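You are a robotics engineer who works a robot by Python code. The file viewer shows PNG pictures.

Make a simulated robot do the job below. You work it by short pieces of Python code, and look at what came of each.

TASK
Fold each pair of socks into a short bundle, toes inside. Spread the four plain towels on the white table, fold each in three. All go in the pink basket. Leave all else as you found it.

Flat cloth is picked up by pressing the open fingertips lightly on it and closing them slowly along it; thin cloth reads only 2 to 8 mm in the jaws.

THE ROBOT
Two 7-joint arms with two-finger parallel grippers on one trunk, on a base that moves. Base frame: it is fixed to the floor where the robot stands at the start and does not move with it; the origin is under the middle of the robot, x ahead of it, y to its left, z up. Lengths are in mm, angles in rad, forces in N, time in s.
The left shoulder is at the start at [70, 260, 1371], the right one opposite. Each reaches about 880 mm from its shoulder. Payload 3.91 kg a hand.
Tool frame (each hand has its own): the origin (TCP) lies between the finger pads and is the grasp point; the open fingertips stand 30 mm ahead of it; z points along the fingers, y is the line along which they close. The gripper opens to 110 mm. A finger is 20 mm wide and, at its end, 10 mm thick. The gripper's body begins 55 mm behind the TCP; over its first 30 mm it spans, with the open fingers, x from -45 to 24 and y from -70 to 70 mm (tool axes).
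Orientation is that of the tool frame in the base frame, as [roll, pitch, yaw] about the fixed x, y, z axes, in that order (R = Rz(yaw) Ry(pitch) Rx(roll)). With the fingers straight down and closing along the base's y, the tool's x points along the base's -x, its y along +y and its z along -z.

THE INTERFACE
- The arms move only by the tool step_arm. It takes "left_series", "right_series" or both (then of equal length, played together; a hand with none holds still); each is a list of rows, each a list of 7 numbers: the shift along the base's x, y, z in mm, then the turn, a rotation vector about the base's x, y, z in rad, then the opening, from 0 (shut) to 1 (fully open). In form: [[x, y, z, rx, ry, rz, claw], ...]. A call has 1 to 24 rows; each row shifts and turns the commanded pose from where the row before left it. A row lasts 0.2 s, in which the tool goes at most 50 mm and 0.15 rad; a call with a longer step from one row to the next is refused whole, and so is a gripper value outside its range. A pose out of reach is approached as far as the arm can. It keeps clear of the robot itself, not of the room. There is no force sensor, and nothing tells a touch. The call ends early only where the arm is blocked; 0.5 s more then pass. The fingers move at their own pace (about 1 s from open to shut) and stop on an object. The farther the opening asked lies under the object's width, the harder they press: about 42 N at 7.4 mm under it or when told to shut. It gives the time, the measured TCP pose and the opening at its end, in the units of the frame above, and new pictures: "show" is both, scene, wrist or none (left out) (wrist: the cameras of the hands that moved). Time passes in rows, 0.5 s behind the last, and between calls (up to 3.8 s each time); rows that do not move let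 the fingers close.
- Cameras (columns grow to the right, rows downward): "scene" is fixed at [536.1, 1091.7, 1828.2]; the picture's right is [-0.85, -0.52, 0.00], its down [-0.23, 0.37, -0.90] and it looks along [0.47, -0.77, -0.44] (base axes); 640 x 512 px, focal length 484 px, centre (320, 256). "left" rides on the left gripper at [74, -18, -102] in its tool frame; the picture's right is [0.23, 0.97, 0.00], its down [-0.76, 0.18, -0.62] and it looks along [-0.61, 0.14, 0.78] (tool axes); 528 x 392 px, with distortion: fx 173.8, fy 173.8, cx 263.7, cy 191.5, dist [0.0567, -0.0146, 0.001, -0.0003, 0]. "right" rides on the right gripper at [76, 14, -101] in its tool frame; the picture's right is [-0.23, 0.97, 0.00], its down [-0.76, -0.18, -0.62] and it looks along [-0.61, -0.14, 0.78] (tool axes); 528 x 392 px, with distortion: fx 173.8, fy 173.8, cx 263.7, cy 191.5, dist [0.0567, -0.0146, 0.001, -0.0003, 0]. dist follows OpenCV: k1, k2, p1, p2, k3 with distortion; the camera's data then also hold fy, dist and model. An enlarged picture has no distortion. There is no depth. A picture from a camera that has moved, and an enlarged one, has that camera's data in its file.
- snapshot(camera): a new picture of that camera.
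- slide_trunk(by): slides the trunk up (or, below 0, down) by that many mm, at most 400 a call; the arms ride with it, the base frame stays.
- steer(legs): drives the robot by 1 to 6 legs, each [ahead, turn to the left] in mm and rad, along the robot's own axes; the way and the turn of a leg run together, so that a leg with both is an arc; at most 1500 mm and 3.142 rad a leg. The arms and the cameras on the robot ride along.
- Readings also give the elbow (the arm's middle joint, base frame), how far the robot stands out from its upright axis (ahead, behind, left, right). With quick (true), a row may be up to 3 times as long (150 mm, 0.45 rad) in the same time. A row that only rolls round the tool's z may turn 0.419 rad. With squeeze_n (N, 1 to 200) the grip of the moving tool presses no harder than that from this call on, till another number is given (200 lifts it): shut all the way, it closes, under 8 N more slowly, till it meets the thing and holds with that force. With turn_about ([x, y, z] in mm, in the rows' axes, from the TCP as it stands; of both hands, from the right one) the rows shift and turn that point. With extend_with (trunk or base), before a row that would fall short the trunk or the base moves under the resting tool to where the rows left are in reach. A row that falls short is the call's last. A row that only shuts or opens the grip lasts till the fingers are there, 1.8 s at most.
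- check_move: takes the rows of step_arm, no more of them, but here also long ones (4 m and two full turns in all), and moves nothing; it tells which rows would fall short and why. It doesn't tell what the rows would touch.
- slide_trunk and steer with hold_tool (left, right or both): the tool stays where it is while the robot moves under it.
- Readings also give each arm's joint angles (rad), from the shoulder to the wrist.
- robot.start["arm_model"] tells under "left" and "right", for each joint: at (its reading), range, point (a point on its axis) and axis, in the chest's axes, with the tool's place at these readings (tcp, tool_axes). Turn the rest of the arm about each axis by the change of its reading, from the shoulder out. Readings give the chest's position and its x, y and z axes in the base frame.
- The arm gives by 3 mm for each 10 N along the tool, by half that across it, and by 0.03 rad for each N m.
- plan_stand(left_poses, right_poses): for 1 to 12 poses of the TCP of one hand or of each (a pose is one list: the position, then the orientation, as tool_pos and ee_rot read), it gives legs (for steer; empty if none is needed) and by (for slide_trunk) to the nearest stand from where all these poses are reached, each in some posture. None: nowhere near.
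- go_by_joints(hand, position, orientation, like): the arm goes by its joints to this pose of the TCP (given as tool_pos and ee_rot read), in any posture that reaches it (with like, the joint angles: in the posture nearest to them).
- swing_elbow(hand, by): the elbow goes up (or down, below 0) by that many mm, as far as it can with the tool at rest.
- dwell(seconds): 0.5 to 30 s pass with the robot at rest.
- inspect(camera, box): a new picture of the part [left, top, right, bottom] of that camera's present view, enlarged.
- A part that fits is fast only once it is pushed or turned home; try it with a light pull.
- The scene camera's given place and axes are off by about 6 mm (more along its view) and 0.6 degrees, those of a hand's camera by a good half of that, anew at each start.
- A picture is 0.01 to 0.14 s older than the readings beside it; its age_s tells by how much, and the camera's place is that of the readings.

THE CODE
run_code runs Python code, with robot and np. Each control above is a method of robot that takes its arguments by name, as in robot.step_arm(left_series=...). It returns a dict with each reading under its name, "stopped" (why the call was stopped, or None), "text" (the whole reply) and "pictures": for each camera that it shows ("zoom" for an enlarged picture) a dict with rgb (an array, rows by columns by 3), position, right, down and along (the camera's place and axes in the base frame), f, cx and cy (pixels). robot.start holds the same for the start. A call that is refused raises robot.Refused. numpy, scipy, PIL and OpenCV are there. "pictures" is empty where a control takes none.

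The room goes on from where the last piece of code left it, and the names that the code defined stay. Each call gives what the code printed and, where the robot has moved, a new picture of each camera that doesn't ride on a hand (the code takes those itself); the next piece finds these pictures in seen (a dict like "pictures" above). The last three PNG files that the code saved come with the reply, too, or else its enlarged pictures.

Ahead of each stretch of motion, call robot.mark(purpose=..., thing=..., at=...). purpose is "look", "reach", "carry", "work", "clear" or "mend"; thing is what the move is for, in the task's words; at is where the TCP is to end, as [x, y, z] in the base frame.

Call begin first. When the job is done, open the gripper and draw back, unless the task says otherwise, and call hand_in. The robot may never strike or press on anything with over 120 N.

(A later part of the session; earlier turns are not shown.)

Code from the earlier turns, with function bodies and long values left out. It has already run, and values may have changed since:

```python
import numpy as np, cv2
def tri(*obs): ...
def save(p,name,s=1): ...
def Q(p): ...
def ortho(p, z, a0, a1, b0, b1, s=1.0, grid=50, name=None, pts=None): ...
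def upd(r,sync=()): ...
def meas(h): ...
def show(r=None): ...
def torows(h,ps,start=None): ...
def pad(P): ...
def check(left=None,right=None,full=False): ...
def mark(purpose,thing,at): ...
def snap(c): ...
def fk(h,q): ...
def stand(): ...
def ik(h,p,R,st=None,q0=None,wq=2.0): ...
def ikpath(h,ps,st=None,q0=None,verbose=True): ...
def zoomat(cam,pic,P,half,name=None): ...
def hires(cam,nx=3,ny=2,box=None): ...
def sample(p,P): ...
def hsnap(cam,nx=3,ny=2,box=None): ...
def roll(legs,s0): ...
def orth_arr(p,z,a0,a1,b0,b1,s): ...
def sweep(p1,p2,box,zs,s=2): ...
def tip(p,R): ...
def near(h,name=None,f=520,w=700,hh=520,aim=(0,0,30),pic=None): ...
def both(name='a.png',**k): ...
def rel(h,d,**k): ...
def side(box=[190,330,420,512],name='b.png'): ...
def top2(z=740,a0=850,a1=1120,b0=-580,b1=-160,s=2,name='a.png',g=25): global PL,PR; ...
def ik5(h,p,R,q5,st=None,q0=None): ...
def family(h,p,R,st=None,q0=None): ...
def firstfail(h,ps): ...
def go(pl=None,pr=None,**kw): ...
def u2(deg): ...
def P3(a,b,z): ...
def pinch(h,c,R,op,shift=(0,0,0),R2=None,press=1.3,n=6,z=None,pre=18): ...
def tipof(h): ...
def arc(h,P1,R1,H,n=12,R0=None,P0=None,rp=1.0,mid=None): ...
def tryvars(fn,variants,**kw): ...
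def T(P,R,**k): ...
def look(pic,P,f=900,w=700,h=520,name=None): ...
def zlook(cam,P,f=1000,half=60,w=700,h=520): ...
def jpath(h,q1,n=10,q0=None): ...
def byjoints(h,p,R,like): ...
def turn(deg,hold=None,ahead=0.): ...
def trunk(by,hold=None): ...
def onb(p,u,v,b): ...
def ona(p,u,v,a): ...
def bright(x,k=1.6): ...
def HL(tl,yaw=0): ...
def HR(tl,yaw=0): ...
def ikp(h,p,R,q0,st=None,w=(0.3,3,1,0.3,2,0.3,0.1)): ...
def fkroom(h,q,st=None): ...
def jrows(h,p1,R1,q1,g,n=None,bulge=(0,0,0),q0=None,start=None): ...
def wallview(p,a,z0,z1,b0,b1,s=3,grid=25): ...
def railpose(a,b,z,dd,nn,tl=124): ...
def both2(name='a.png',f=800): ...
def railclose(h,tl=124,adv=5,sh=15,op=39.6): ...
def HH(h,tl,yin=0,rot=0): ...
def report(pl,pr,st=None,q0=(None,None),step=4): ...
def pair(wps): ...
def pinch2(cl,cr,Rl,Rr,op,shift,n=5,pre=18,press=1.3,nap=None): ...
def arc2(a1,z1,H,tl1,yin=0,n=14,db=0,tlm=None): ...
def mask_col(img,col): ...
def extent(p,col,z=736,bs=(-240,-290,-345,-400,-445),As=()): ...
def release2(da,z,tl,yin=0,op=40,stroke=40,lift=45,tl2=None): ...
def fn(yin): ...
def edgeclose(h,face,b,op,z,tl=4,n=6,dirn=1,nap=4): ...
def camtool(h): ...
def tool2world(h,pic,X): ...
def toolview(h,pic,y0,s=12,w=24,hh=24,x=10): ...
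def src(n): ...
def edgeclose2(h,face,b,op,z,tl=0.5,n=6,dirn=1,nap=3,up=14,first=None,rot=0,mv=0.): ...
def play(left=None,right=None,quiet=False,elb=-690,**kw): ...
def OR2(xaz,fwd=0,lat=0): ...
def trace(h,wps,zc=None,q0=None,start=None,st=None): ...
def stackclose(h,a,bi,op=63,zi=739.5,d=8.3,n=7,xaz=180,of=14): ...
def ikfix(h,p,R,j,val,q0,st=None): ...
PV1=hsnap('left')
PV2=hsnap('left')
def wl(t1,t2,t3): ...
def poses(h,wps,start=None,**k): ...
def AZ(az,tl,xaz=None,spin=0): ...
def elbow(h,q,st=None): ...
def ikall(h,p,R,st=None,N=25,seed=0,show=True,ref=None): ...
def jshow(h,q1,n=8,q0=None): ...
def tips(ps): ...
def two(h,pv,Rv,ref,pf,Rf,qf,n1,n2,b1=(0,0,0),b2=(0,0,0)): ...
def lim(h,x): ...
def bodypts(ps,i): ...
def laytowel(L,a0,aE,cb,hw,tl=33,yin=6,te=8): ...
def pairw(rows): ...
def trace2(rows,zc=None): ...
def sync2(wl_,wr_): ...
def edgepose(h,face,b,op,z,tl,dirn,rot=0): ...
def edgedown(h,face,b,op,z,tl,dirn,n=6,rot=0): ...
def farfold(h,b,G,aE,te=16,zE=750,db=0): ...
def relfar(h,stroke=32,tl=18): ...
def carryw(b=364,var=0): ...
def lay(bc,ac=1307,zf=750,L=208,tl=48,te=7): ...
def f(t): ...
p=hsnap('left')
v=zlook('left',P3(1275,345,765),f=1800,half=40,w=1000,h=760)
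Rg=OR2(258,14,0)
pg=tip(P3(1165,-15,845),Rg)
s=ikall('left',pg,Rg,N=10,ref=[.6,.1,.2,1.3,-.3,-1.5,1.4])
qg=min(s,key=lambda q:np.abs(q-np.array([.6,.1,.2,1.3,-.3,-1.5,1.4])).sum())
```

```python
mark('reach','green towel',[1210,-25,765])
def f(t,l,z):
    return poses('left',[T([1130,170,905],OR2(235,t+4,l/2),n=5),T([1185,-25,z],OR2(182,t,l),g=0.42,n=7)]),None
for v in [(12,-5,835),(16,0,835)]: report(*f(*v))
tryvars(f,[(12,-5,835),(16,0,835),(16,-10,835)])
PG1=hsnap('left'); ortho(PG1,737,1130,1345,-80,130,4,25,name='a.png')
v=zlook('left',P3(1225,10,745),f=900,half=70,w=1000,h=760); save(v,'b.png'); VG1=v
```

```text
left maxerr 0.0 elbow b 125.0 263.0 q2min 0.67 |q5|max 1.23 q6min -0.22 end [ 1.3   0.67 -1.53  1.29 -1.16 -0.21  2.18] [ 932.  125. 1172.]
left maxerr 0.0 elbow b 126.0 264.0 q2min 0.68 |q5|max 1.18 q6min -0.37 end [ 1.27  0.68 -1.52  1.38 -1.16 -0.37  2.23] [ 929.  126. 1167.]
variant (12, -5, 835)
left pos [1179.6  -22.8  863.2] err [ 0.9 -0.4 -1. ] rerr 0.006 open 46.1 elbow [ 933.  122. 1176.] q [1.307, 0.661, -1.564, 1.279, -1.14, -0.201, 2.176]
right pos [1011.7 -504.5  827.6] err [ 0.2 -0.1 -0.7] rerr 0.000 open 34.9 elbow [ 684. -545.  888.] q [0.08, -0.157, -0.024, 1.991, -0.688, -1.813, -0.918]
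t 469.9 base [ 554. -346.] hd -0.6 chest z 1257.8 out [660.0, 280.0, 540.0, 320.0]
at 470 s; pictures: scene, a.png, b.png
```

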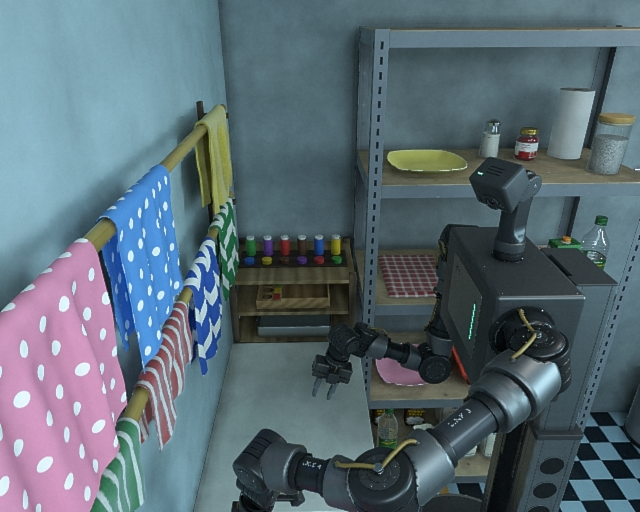

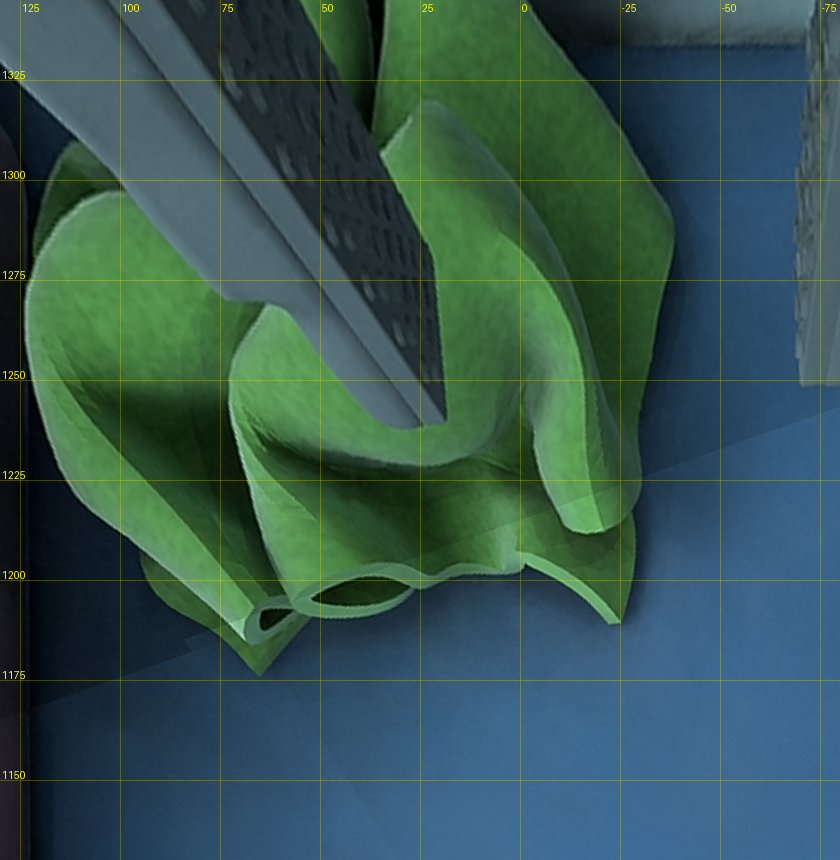

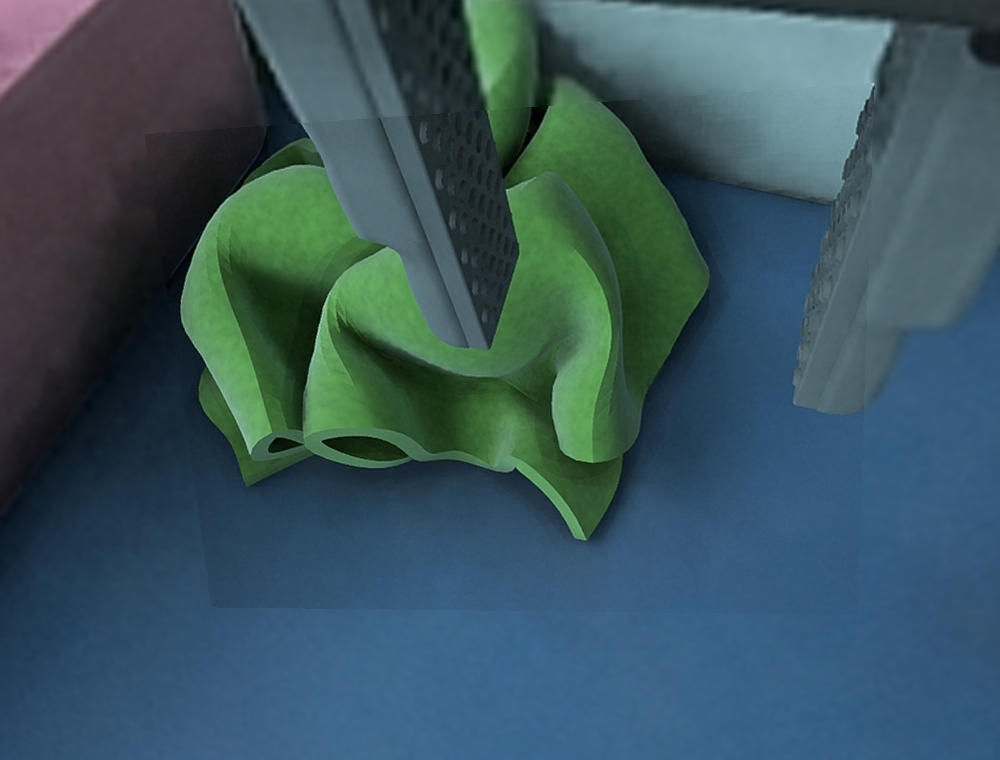

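```python
va=look(PV1,P3(1205,-10,742),f=2200,w=700,h=600); vb=look(PV2,P3(1205,-10,742),f=2200,w=700,h=600)
vc=zlook('left',P3(1205,-10,742),f=2000,half=30,w=700,h=600)
save(np.hstack([va['rgb'],vb['rgb'],vc['rgb']]),'a.png')
```

```text
at 470 s; pictures: none, as the robot has not moved
```

View /workdir/runs/start0/a.png

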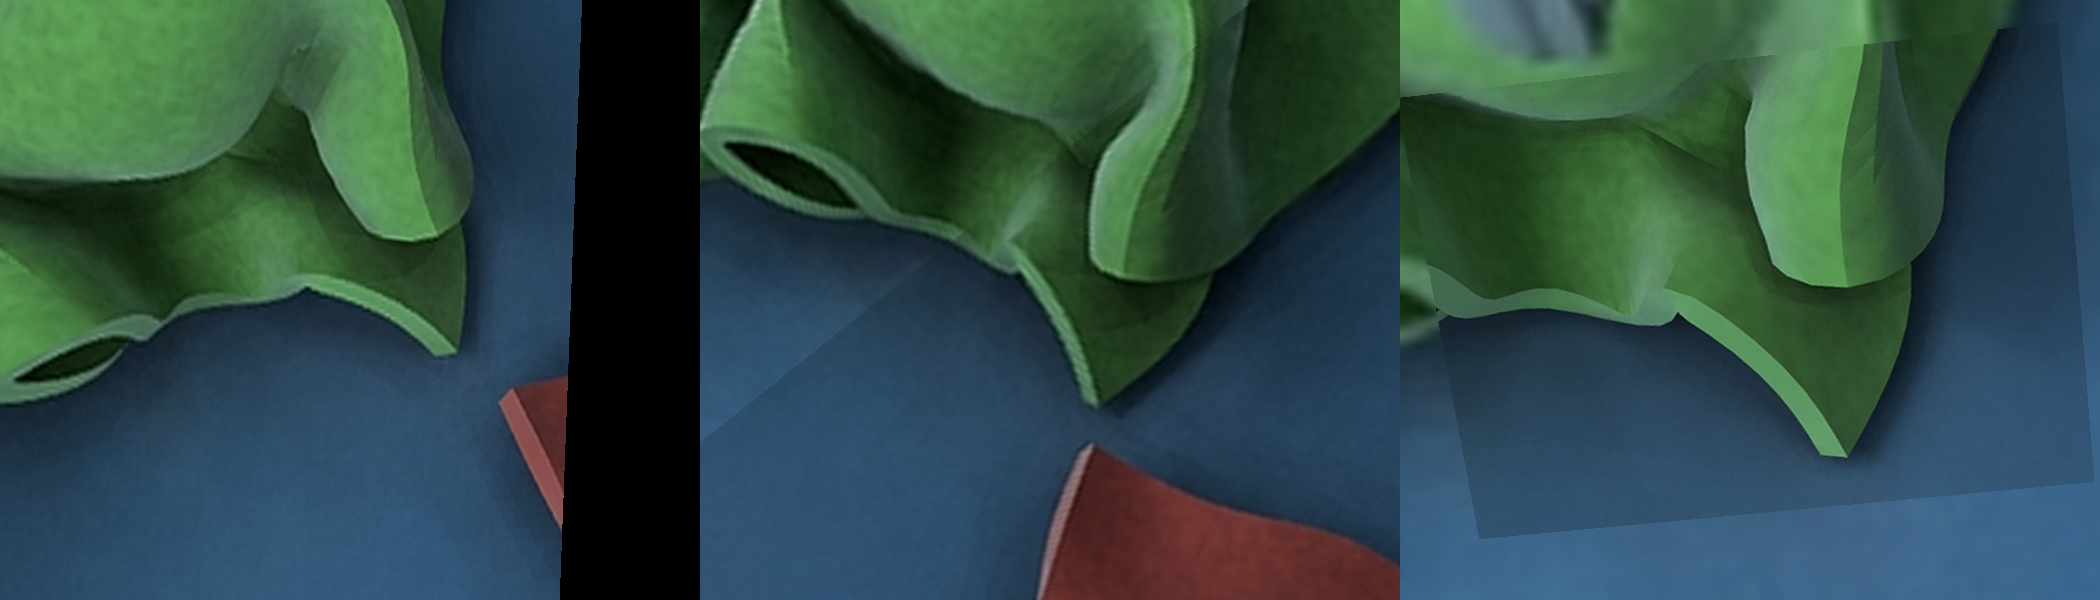

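```python
for nm,o in (('tip',((455,352),(397,405),(445,457))),('kink',((307,280),(318,250),(270,295))),('over',((437,237),(425,277),(445,286))),('edge',((463,240),(513,275),(511,275))),('loop',((125,343),(160,205),(5,310)))):
    x,e=tri((va,*o[0]),(vb,*o[1]),(vc,*o[2])); print(nm,Q(x).round(1),e)
    x,e=tri((va,*o[0]),(vb,*o[1])); print('   ab',Q(x).round(1),e)
```

```text
tip [1195.1  -25.2  734.3] [2.3, 1.7, 4.0]
   ab [1196.3  -25.5  736.4] [0.3, 0.3]
kink [1204.7   -2.4  747.5] [2.0, 2.0, 3.9]
   ab [1205.4   -3.4  750.2] [0.0, 0.0]
over [1205.7  -22.5  755.4] [2.0, 1.9, 3.8]
   ab [1206.1  -23.3  758.6] [0.0, 0.0]
edge [1216.   -29.2  743.2] [3.0, 6.6, 3.6]
   ab [1216.1  -29.8  746.6] [4.7, 4.7]
loop [1198.6   26.8  744.2] [2.7, 2.7, 5.4]
   ab [1200.8   25.3  744.7] [0.0, 0.0]
at 470 s; pictures: none, as the robot has not moved
```

```python
Gt=P3(1190,-22,0); dG=u2(33); opG=44
def gpose(s,z,tl=1.0,o=opG):
    """inner finger face s mm from the tip along the diagonal"""
    R=HH('left',tl,0,33); y=R.apply([0,1,0]); y=y*np.sign(y@dG); return Gt+dG*s+[0,0,z]-y*o/2,R
c,R=gpose(-3,756)
pl=poses('left',[T([1165,-40,795],OR2(145,6,0),n=5),T(c,R,g=opG/110,n=4)]); report(pl,None)
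go(pl)
v=near('left','a.png',f=800,w=1000,hh=760)
PG2=hsnap('left'); ortho(PG2,736,1130,1270,-80,60,6,10,name='b.png')
```

```text
left maxerr 0.0 elbow b 40.0 117.0 q2min 0.42 |q5|max 1.14 q6min -0.18 end [ 1.32  0.42 -1.9   0.94 -1.08  0.04  1.16] [ 971.   40. 1159.]
every row is in reach
left pos [1169.9  -35.4  784.9] err [ 1.3  0.5 -0.7] rerr 0.008 open 44.2 elbow [ 970.   39. 1159.] q [1.319, 0.412, -1.902, 0.923, -1.077, 0.054, 1.143]
right pos [1012.  -504.5  827.5] err [ 0.5 -0.1 -0.8] rerr 0.000 open 34.9 elbow [ 684. -545.  888.] q [0.08, -0.159, -0.023, 1.991, -0.688, -1.815, -0.918]
t 472.2 base [ 554. -346.] hd -0.6 chest z 1257.5 out [670.0, 280.0, 460.0, 320.0]
at 472 s; pictures: scene, a.png, b.png
```

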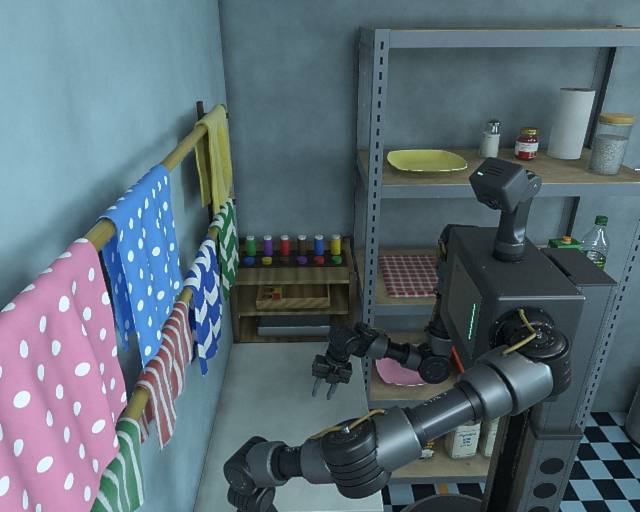

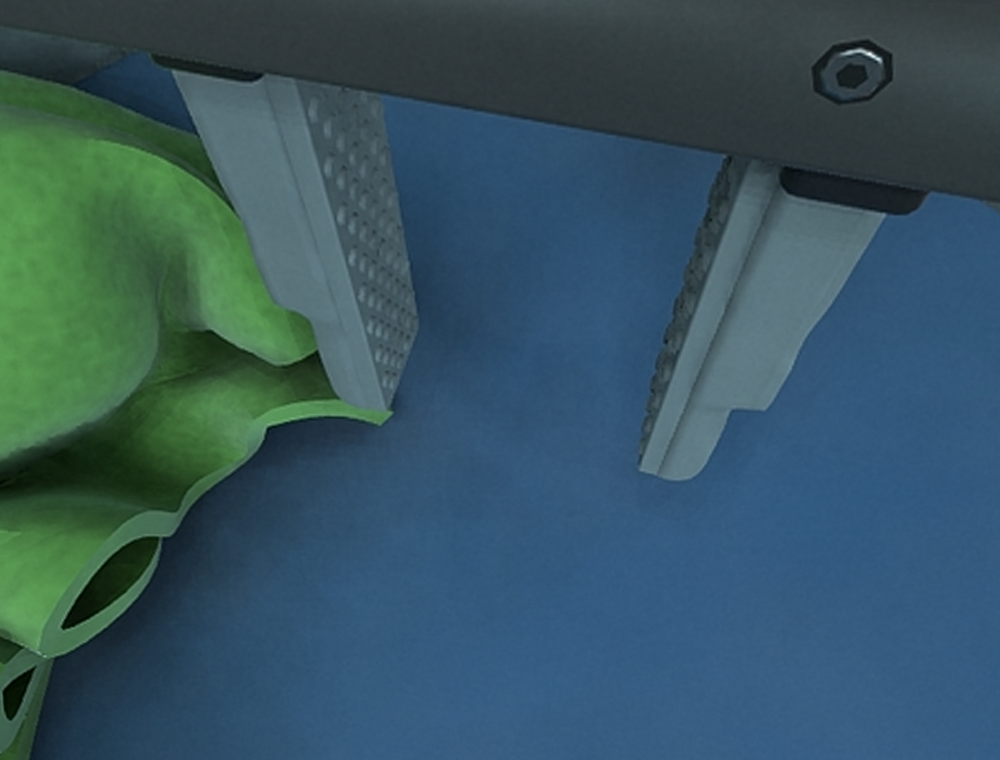

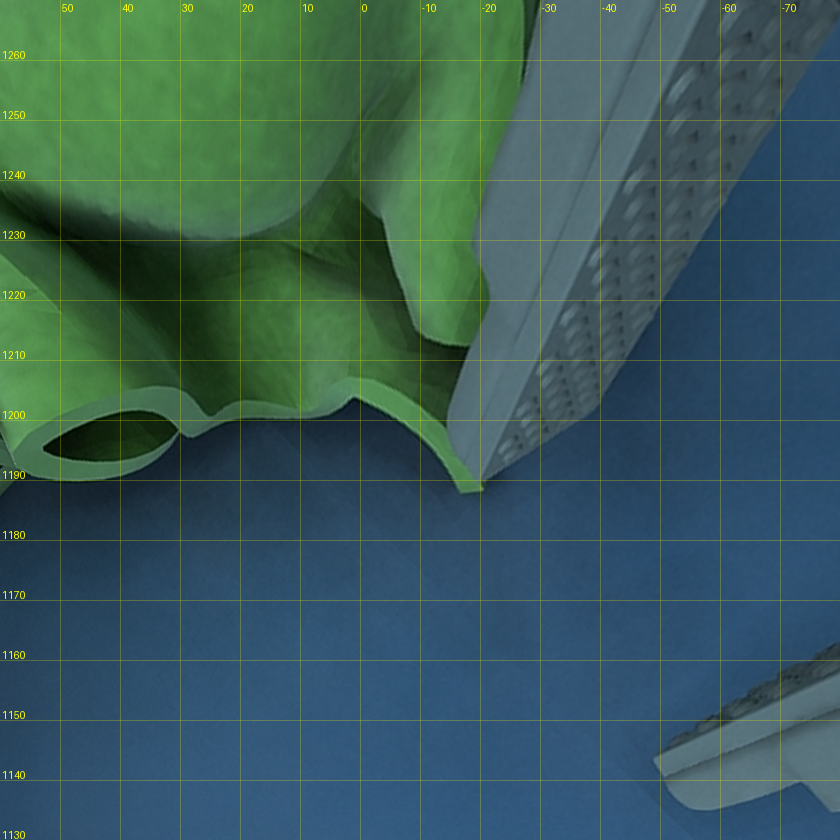

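```python
Gt=P3(1190,-19,0)
w=[T(*gpose(14,753),n=2),T(*gpose(33,752),n=2),T(*gpose(33,733.3),n=3)]
pl=poses('left',w); go(pl)
v=near('left','a.png',f=800,w=1000,hh=760)
```

```text
every row is in reach
left pos [1200.2  -13.4  764.2] err [ 1.4 -0.1  1.3] rerr 0.003 open 44.2 elbow [ 977.  -24. 1130.] q [1.26, 0.237, -2.039, 0.456, -1.023, 0.305, 0.962]
right pos [1011.3 -504.5  828. ] err [-0.2 -0.1 -0.3] rerr 0.000 open 34.9 elbow [ 684. -545.  888.] q [0.08, -0.159, -0.023, 1.991, -0.688, -1.815, -0.918]
t 473.9 base [ 554. -346.] hd -0.6 chest z 1257.5 out [700.0, 280.0, 410.0, 330.0]
at 474 s; pictures: scene, a.png
```

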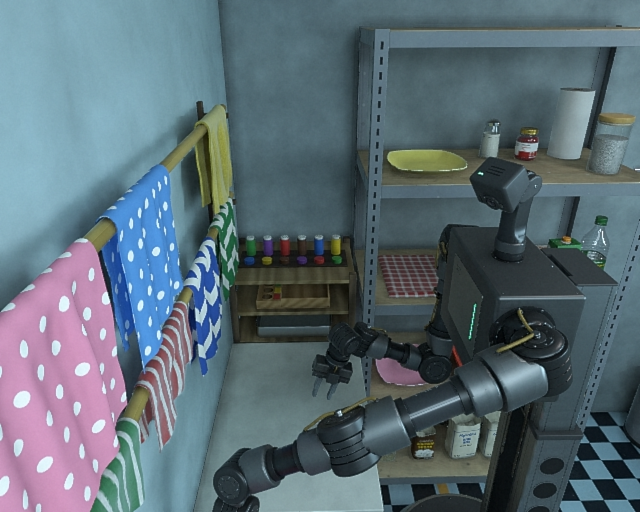

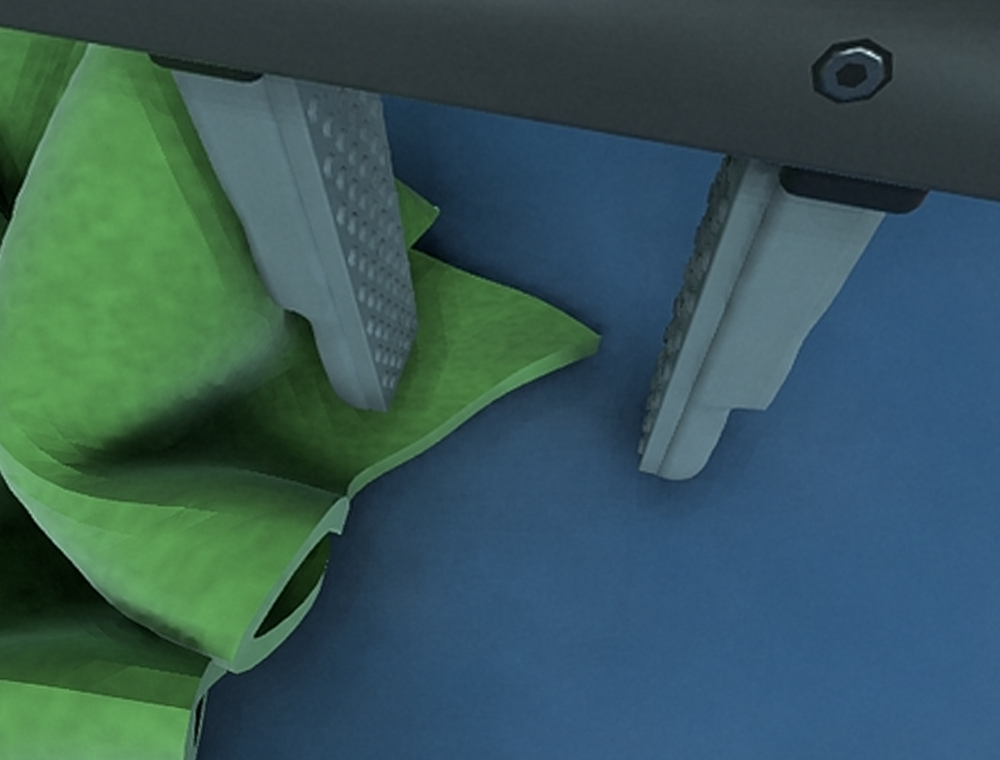

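```python
F0=Gt+dG*33+[0,0,733.3]
def gp(rot,o):
    R=HH('left',1.0,0,rot); y=R.apply([0,1,0]); y=y*np.sign(y@dG); return F0-y*o/2,R
w=[T(*gp(39,opG),n=1),T(*gp(43,opG-2),g=(opG-5)/110,n=1)]
n=5; o0=opG-5
for i in range(1,n+1):
    o=o0*(1-i/n); w.append(T(*gp(43,o+0.5*o0/n),g=o/110,n=1))
w+=[T(*gp(43,4),n=1),dict(n=1)]
go(poses('left',w))
v=near('left','a.png',f=800,w=1000,hh=760)
```

```text
every row is in reach
left pos [1216.8   -4.1  764.1] err [ 1.  -1.4  0.8] rerr 0.004 open 2.6 elbow [ 975.  -57. 1112.] q [1.241, 0.131, -2.454, 0.271, -0.829, 0.682, 1.335]
right pos [1011.4 -504.7  827.9] err [-0.2 -0.3 -0.4] rerr 0.000 open 34.9 elbow [ 684. -545.  888.] q [0.08, -0.159, -0.023, 1.991, -0.688, -1.815, -0.92]
t 475.9 base [ 554. -346.] hd -0.6 chest z 1257.4 out [720.0, 280.0, 410.0, 330.0]
at 476 s; pictures: scene, a.png
```

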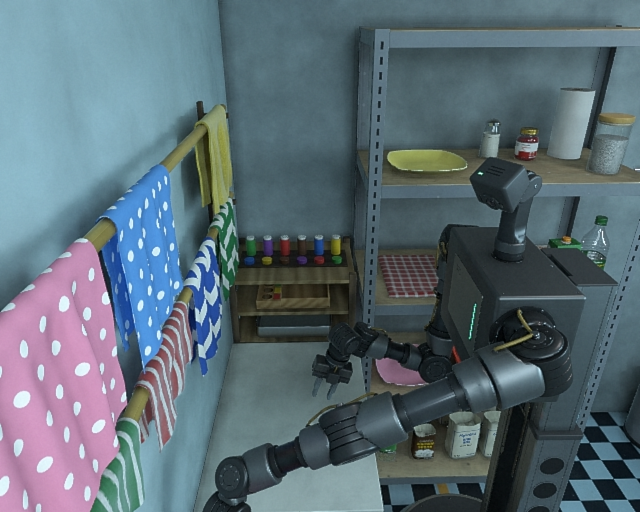

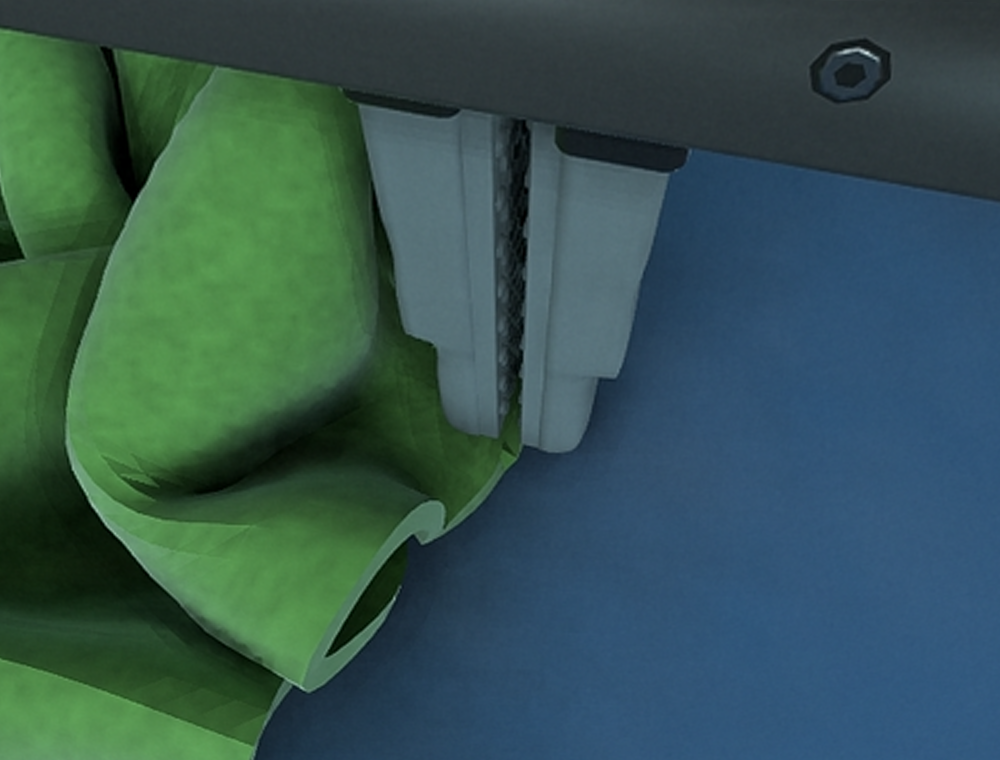

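```python
mark('carry','green towel',[1092,-150,1147])
wG=[T([1208,-15,765],OR2(138,1,-3),n=2),T([1185,-50,840],OR2(150,3,-14),n=3),T([1140,-115,940],AZ(-85,35,spin=-100),n=5),T([1090,-175,1032],AZ(-95,55,spin=-90),n=5)]
trace('left',wG)
go(poses('left',wG[:2]))
v=near('left','a.png',f=500,w=1000,hh=760)
```

```text
[1208.  -15.  765.] [ 1.24  0.13 -1.89  0.06 -1.19  0.37  0.9 ] err 0.3 [ 982.  -70. 1127.] 
   [1185.  -50.  840.] [ 1.33  0.22 -1.31  0.06 -1.44  0.03  0.86] err 26.4 [ 993.  -36. 1177.] 
   [1147. -104.  923.] [ 1.39  0.1  -2.54  0.06 -1.44  1.57  1.65] err 60.8 [ 993.  -67. 1163.] 
   [1100. -163. 1013.] [ 1.57  0.88 -1.74  1.66 -0.71  0.6   2.56] err 77.3 [ 892.  185. 1251.] 
every row is in reach
left pos [1185.   -42.6  869.1] err [1.5 0.1 0. ] rerr 0.008 open 2.6 elbow [ 955.   93. 1193.] q [1.388, 0.572, -1.696, 1.065, -1.134, 0.161, 1.571]
right pos [1011.7 -504.3  827.7] err [ 0.2  0.1 -0.6] rerr 0.000 open 34.9 elbow [ 684. -545.  888.] q [0.08, -0.159, -0.023, 1.991, -0.688, -1.815, -0.92]
t 477.3 base [ 554. -346.] hd -0.6 chest z 1257.5 out [680.0, 280.0, 510.0, 320.0]
at 477 s; pictures: scene, a.png
```

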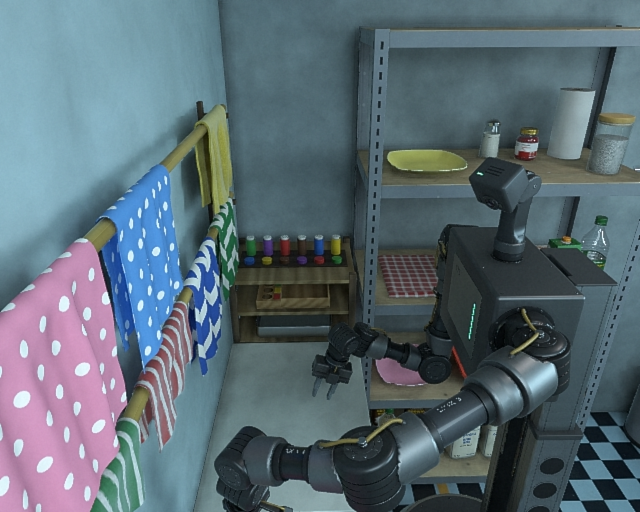

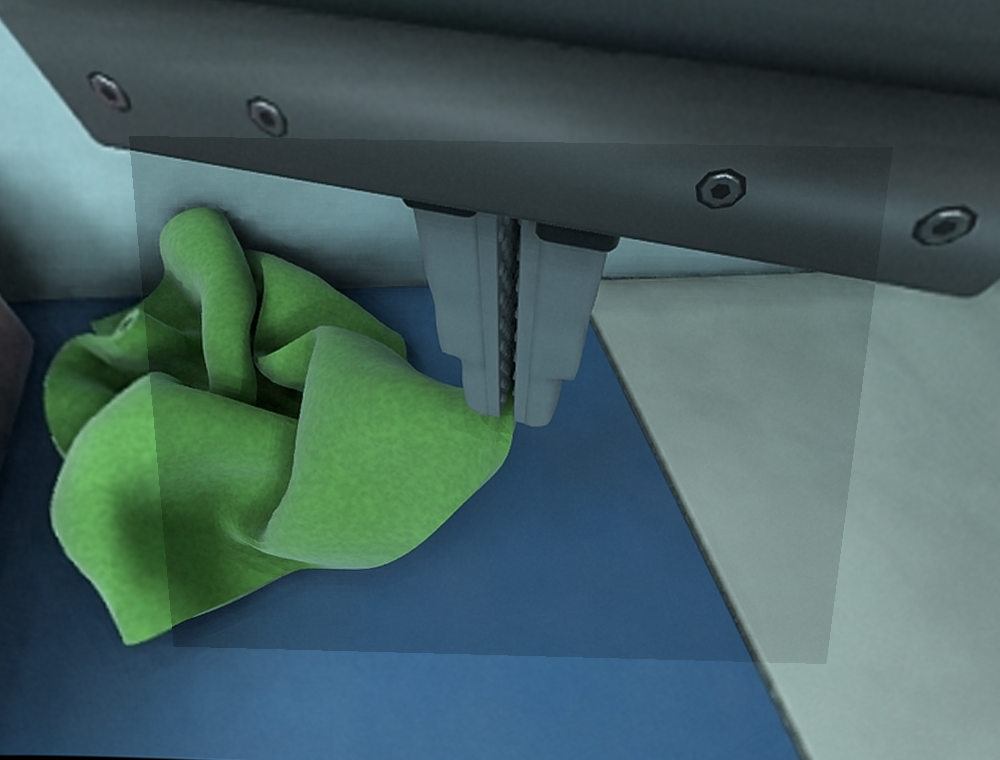

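```python
pl=poses('left',wG[2:]); report(pl,None); go(pl)
trunk(98)
```

```text
left maxerr 0.0 elbow b 104.0 178.0 q2min 0.61 |q5|max 1.22 q6min 0.18 end [ 1.25  0.85 -1.17  1.64 -1.1   0.54  2.38] [ 890.  178. 1185.]
every row is in reach
left pos [1093.8 -151.2 1048.5] err [ 1.6 -0.6 -0.7] rerr 0.000 open 2.6 elbow [ 891.  178. 1187.] q [1.272, 0.841, -1.192, 1.628, -1.087, 0.543, 2.381]
right pos [1011.8 -504.3  827.7] err [ 0.3  0.1 -0.6] rerr 0.000 open 34.9 elbow [ 685. -544.  887.] q [0.082, -0.161, -0.023, 1.993, -0.686, -1.817, -0.922]
t 480.2 base [ 554. -346.] hd -0.6 chest z 1256.8 out [610.0, 280.0, 600.0, 320.0]
left pos [1094.1 -150.9 1146. ] err [0. 0. 0.] rerr 0.000 open 2.6 elbow [ 890.  178. 1286.] q [1.272, 0.845, -1.197, 1.634, -1.08, 0.538, 2.381]
right pos [1011.3 -504.5  925. ] err [0. 0. 0.] rerr 0.000 open 34.9 elbow [ 683. -544.  985.] q [0.079, -0.159, -0.021, 1.993, -0.691, -1.815, -0.918]
t 482.1 base [ 554. -346.] hd -0.6 chest z 1355.3 out [610.0, 280.0, 600.0, 320.0]
at 482 s; pictures: scene
```

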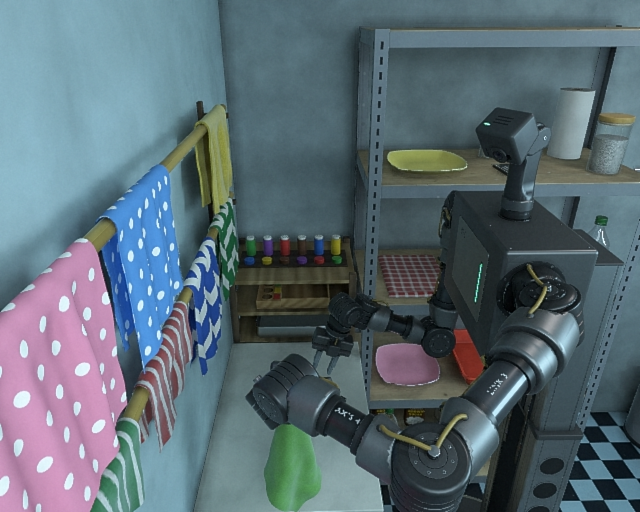

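```python
RR=AZ(75,70); pR=tip(P3(1075,-365,925),RR); qR=np.array([0.33,0.15,-0.14,1.4,-1.27,-0.21,0.19])
jshow('right',qR,4)
mark('reach','green towel',pR)
byjoints('right',pR,RR,qR)
```

```text
[1020. -507.  897.] [ 0.31  0.   -0.95] wrist [ 952. -507. 1106.] elb [ 683. -545.  986.]
   [1083. -463.  891.] [ 0.49  0.2  -0.85] wrist [ 975. -508. 1078.] elb [ 706. -573.  987.]
   [1109. -415.  894.] [ 0.52  0.47 -0.71] wrist [ 994. -518. 1050.] elb [ 729. -602.  991.]
   [1103. -378.  904.] [ 0.42  0.72 -0.55] wrist [1010. -537. 1024.] elb [ 751. -630.  999.]
   [1077. -366.  928.] [ 0.25  0.91 -0.34] wrist [1022. -566. 1002.] elb [ 772. -659. 1011.]
left pos [1093.7 -150.8 1146.7] err [-0.4  0.1  0.7] rerr 0.000 open 2.6 elbow [ 890.  178. 1286.] q [1.274, 0.845, -1.197, 1.634, -1.08, 0.538, 2.381]
right pos [1067.9 -391.9  936.1] err [0. 0. 0.] rerr 0.000 open 34.9 elbow [ 772. -665. 1012.] q [0.33, 0.171, -0.173, 1.412, -1.246, -0.199, 0.218]
t 484.8 base [ 554. -346.] hd -0.6 chest z 1355.3 out [610.0, 280.0, 600.0, 380.0]
at 485 s; pictures: scene
```

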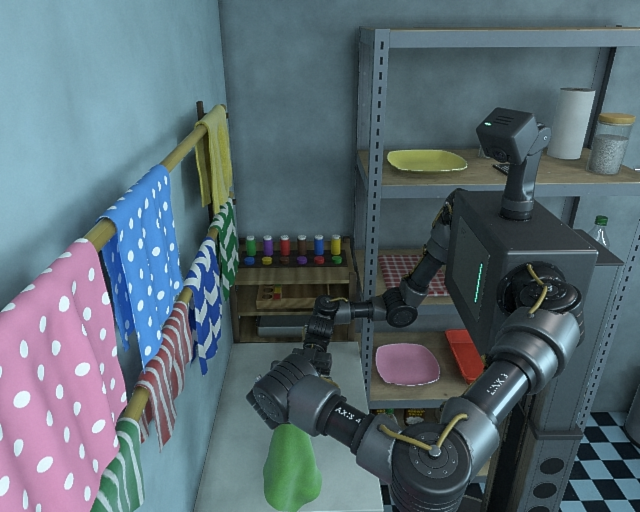

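```python
Pc=P3(1090,-215,900)
R1=zlook('right',Pc,f=700,half=90,w=900,h=760); save(R1,'a.png')
L1=zlook('left',Pc,f=800,half=70,w=900,h=760); save(L1,'b.png')
S1=robot.inspect(camera='scene',box=[240,410,350,512])['pictures']['zoom']; save(S1,'c.png',1.3)
```

```text
at 488 s; pictures: a.png, b.png, c.png
```

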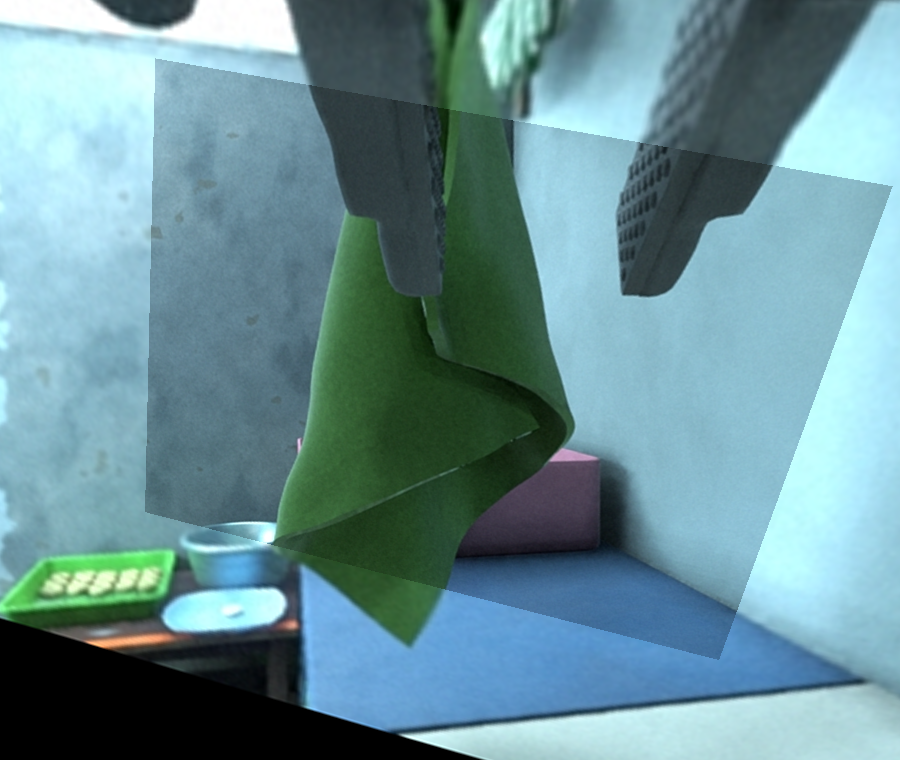

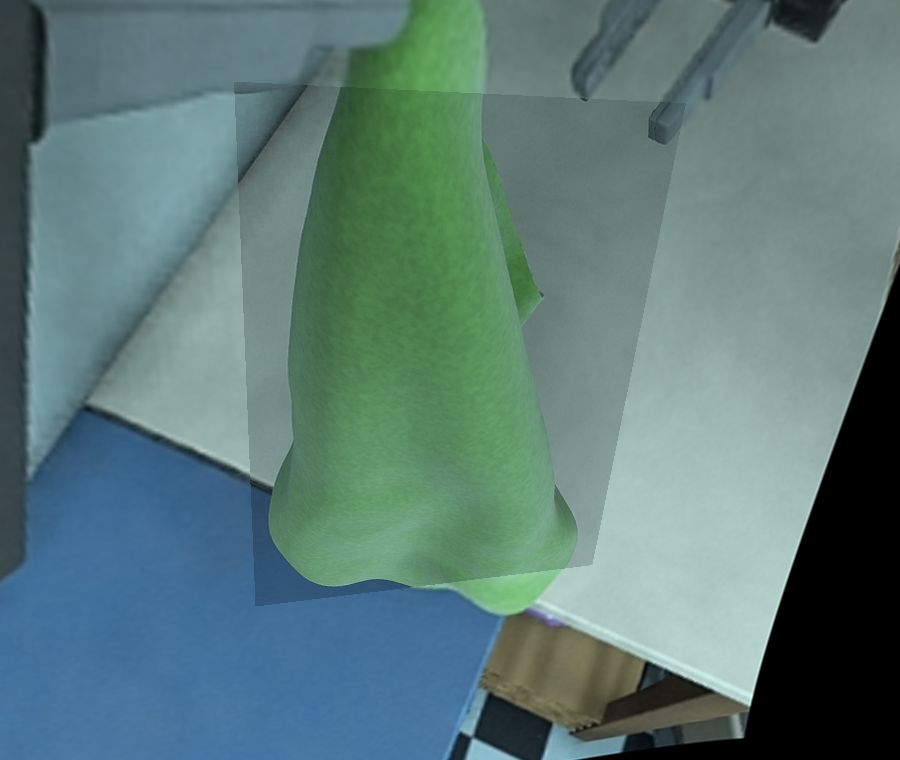

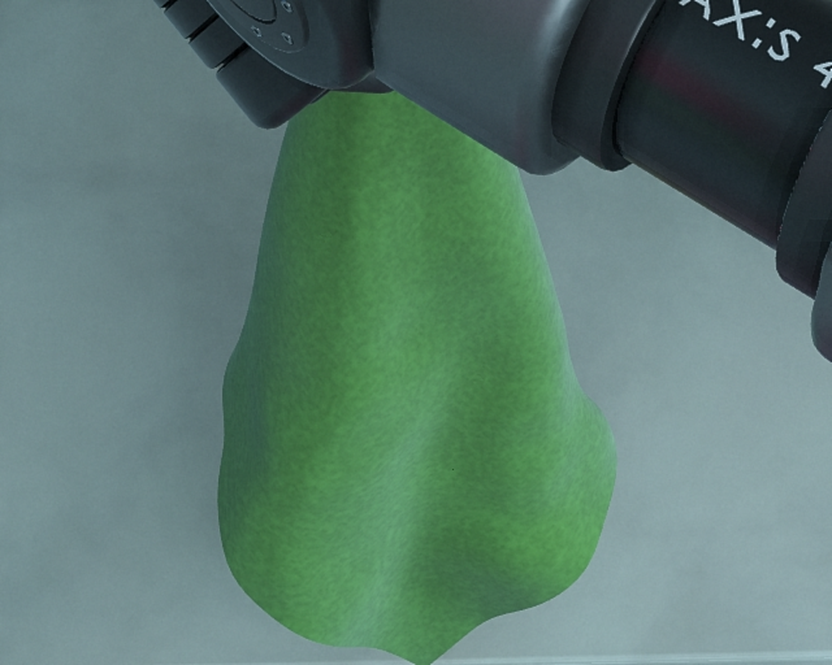

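```python
x,e=tri((R1,436,353),(L1,542,296)); Pc=Q(x); print(Pc.round(1),e)
R1=zlook('right',Pc+[10,10,0],f=1500,half=45,w=900,h=760); save(R1,'a.png')
L1=zlook('left',Pc,f=2000,half=35,w=900,h=760); save(L1,'b.png')
```

```text
[1070.3 -268.3  908.7] [2.8, 2.8]
at 488 s; pictures: a.png, b.png
```

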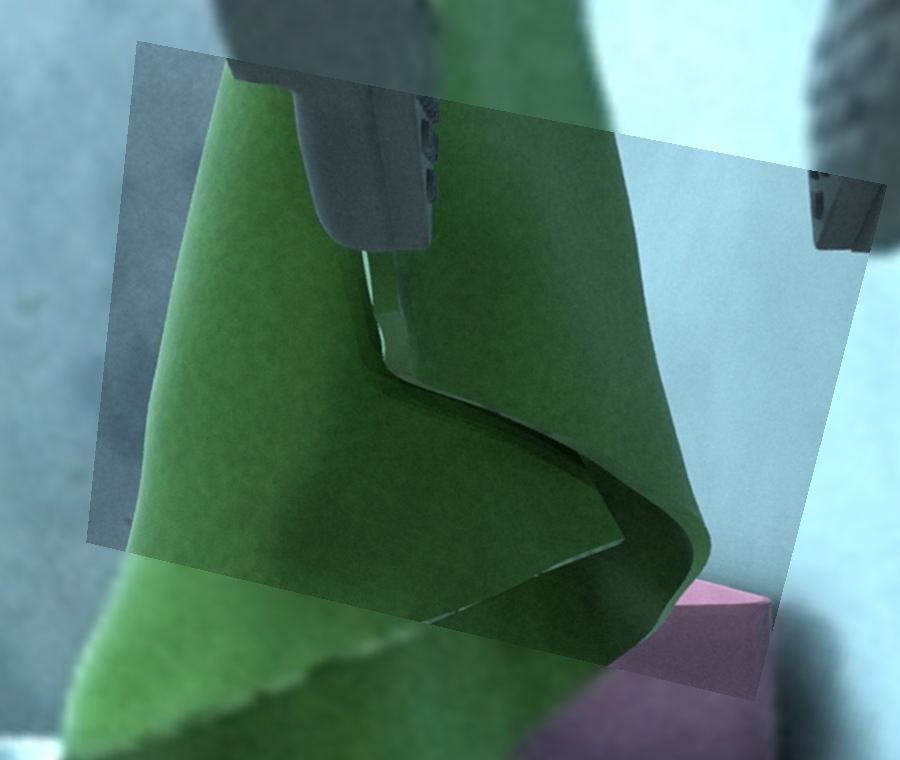

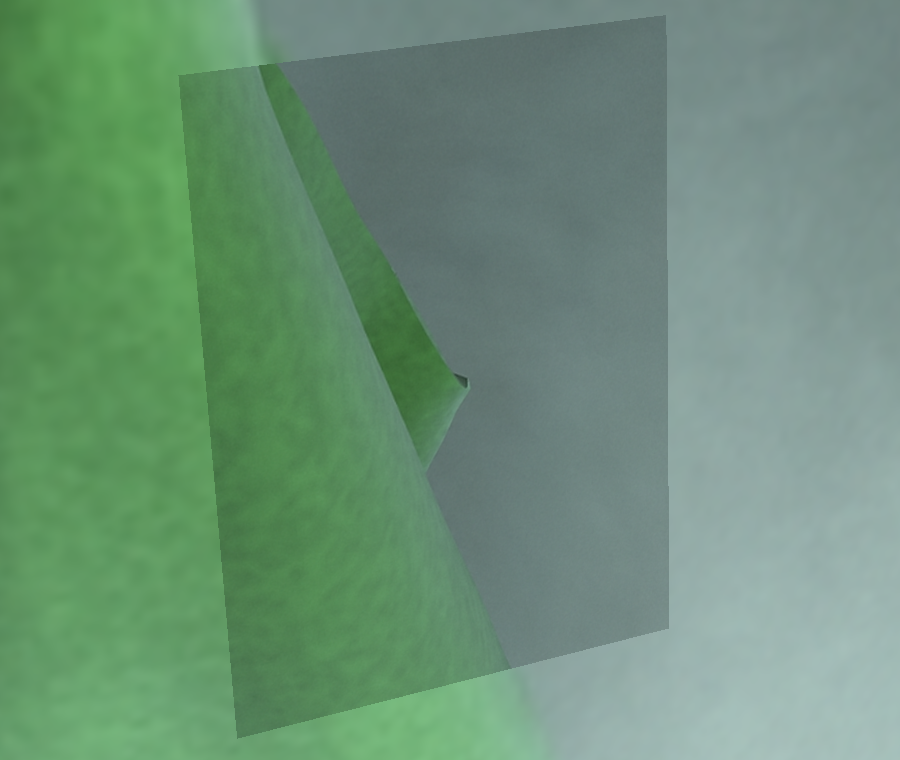

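```python
x,e=tri((R1,388,368),(L1,468,383)); print('A',Q(x).round(1),e)
def match(curve,lp,P1=None,P2=None):
    best=[]
    for i in range(len(curve)-1):
        for t in np.linspace(0,1,12):
            u=np.array(curve[i])*(1-t)+np.array(curve[i+1])*t; x,e=tri((P1 or R1,*u),(P2 or L1,*lp)); best.append((e[0],u.round(),Q(x).round(1)))
    best.sort(key=lambda t:t[0]); return best[0]
print('bottom',match([(388,368),(410,383),(480,405),(580,452),(690,520)],(428,470)))
print('hem',match([(388,368),(378,310),(365,250),(350,150)],(400,280)),match([(388,368),(378,310),(365,250),(350,100)],(350,190)))
print(Q(R1['position']).round(),Q(L1['position']).round())
for b in(-265,-250,-235,-220,-205): print(b,[onb(R1,u,v,b).round() for u,v in((480,405),(580,452),(700,540),(622,540))])
```

```text
A [1067.3 -267.7  910.1] [0.6, 0.6]
bottom (1.0, array([388., 368.]), array([1070.6, -247.7,  910.8]))
hem (6.9, array([350., 150.]), array([1070. , -256.9,  949.8])) (12.8, array([350., 100.]), array([1074.5, -261.9,  960.2]))
[1025. -505.  901.] [1026.  -72. 1220.]
-265 [array([1084., -265.,  904.]), array([1101., -265.,  897.]), array([1122., -265.,  882.]), array([1108., -265.,  882.])]
-250 [array([1088., -250.,  905.]), array([1106., -250.,  896.]), array([1128., -250.,  880.]), array([1114., -250.,  881.])]
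-235 [array([1091., -235.,  905.]), array([1111., -235.,  896.]), array([1134., -235.,  879.]), array([1119., -235.,  879.])]
-220 [array([1095., -220.,  905.]), array([1115., -220.,  896.]), array([1141., -220.,  878.]), array([1124., -220.,  878.])]
-205 [array([1099., -205.,  905.]), array([1120., -205.,  896.]), array([1147., -205.,  877.]), array([1129., -205.,  877.])]
at 488 s; pictures: none, as the robot has not moved
```

```python
R=AZ(80,80)
pr=poses('right',[T([1064,-325,923],AZ(78,75),g=0.33,n=2),T([1064,-288,922],R,n=2)]); report(None,pr); go(None,pr)
Pc=P3(1068,-268,915)
R1=zlook('right',Pc,f=800,half=70,w=900,h=760); L1=zlook('left',Pc,f=1800,half=40,w=900,h=760)
save(R1,'a.png'); save(L1,'b.png')
```

```text
right maxerr 0.0 elbow b -653.0 -618.0 q2min 0.05 |q5|max 1.23 q6min -0.16 end [ 0.37  0.05 -0.25  1.17 -1.2  -0.03  0.  ] [ 787. -618. 1014.]
every row is in reach
left pos [1093.7 -150.3 1146.7] err [-0.3  0.6  0.7] rerr 0.000 open 2.6 elbow [ 890.  178. 1286.] q [1.274, 0.845, -1.197, 1.634, -1.08, 0.538, 2.381]
right pos [1059.2 -317.   926.5] err [ 0.4  0.1 -0.7] rerr 0.008 open 35.8 elbow [ 786. -619. 1013.] q [0.368, 0.058, -0.251, 1.173, -1.187, -0.017, -0.002]
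t 489.1 base [ 554. -346.] hd -0.6 chest z 1355.3 out [610.0, 280.0, 600.0, 340.0]
at 490 s; pictures: scene, a.png, b.png
```

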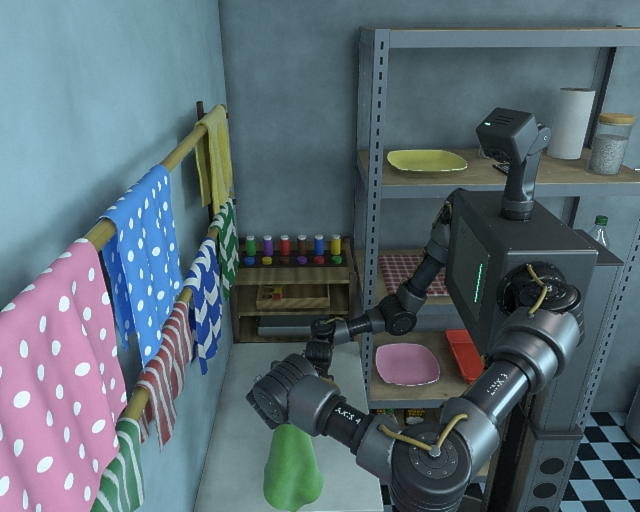

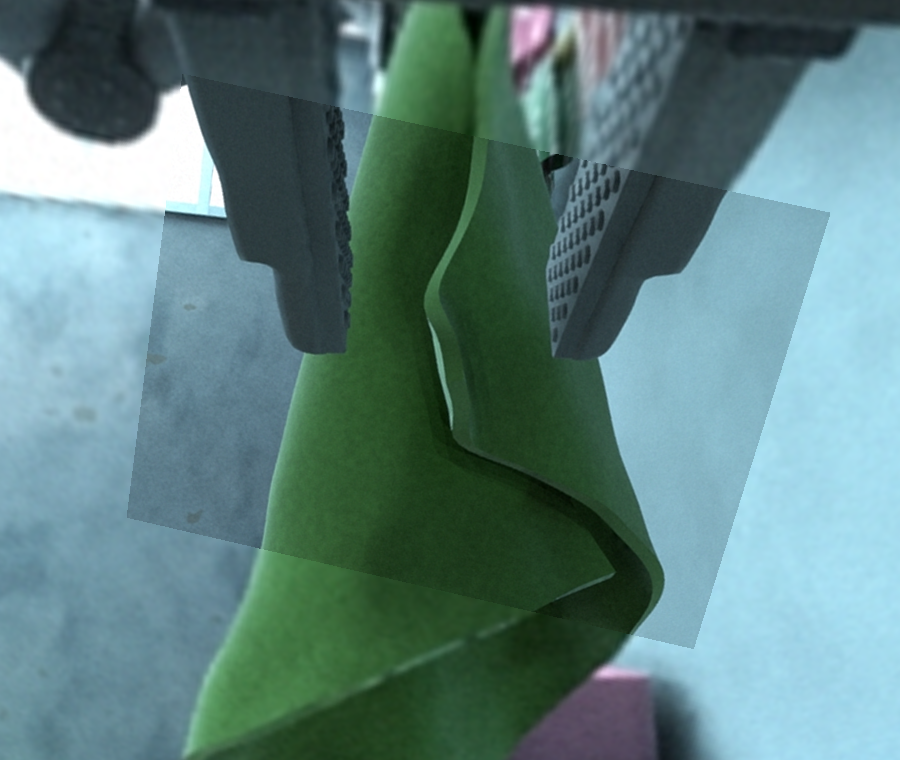

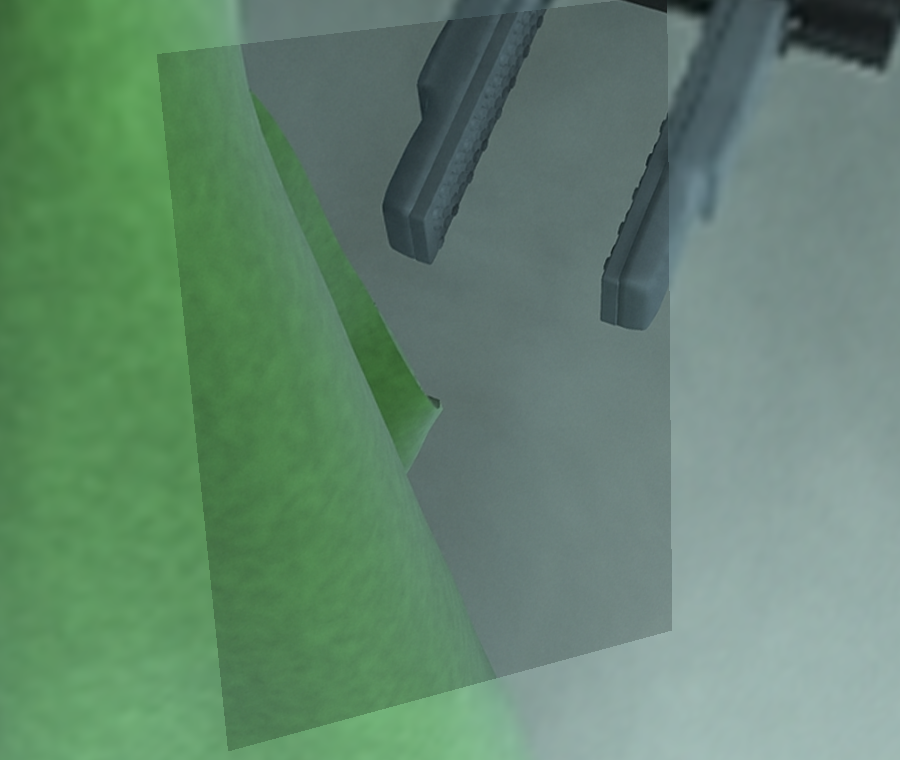

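```python
for nm,o in (('A',((R1,455,440),(L1,440,405))),('far',((R1,554,357),(L1,433,263))),('near',((R1,346,352),(L1,601,320)))):
    x,e=tri(*o); print(nm,Q(x).round(1),e)
P,R=meas('right'); print([ (P+R.apply([7,s*18,30])).round(1) for s in(-1,1)])
print('bottom',match([(455,440),(475,452),(520,470),(580,505),(640,550)],(407,473)))
```

```text
A [1069.6 -269.2  902.3] [0.9, 0.9]
far [1078.7 -299.2  911.3] [0.4, 0.4]
near [1041.9 -291.9  911.7] [1.2, 1.2]
[array([1082. , -292.2,  914.7]), array([1046.6, -285.9,  914.5])]
bottom (0.3, array([455., 440.]), array([1073.3, -250.3,  905.7]))
at 490 s; pictures: none, as the robot has not moved
```

```python
R=AZ(80,80)
pr=poses('right',[T([1071,-265,918],R,n=1),T([1075,-243,915],R,n=2),T([1075,-242,915],R,g=0.18,n=1),T([1075,-242,915],R,g=0.,n=1),dict(n=2)])
go(None,pr)
Pc=P3(1073,-250,915)
R1=zlook('right',Pc,f=800,half=70,w=900,h=760); L1=zlook('left',Pc,f=1800,half=40,w=900,h=760)
save(R1,'a.png'); save(L1,'b.png')
```

```text
every row is in reach
left pos [1093.7 -150.5 1146.6] err [-0.4  0.4  0.6] rerr 0.000 open 2.6 elbow [ 890.  178. 1286.] q [1.272, 0.845, -1.197, 1.634, -1.08, 0.538, 2.381]
right pos [1069.8 -271.3  919.4] err [-0.1 -0.2 -0.8] rerr 0.007 open 2.6 elbow [ 804. -589. 1022.] q [0.421, -0.017, -0.311, 1.04, -1.108, -0.017, -0.065]
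t 491.8 base [ 554. -346.] hd -0.6 chest z 1355.3 out [610.0, 280.0, 600.0, 320.0]
at 492 s; pictures: scene, a.png, b.png
```

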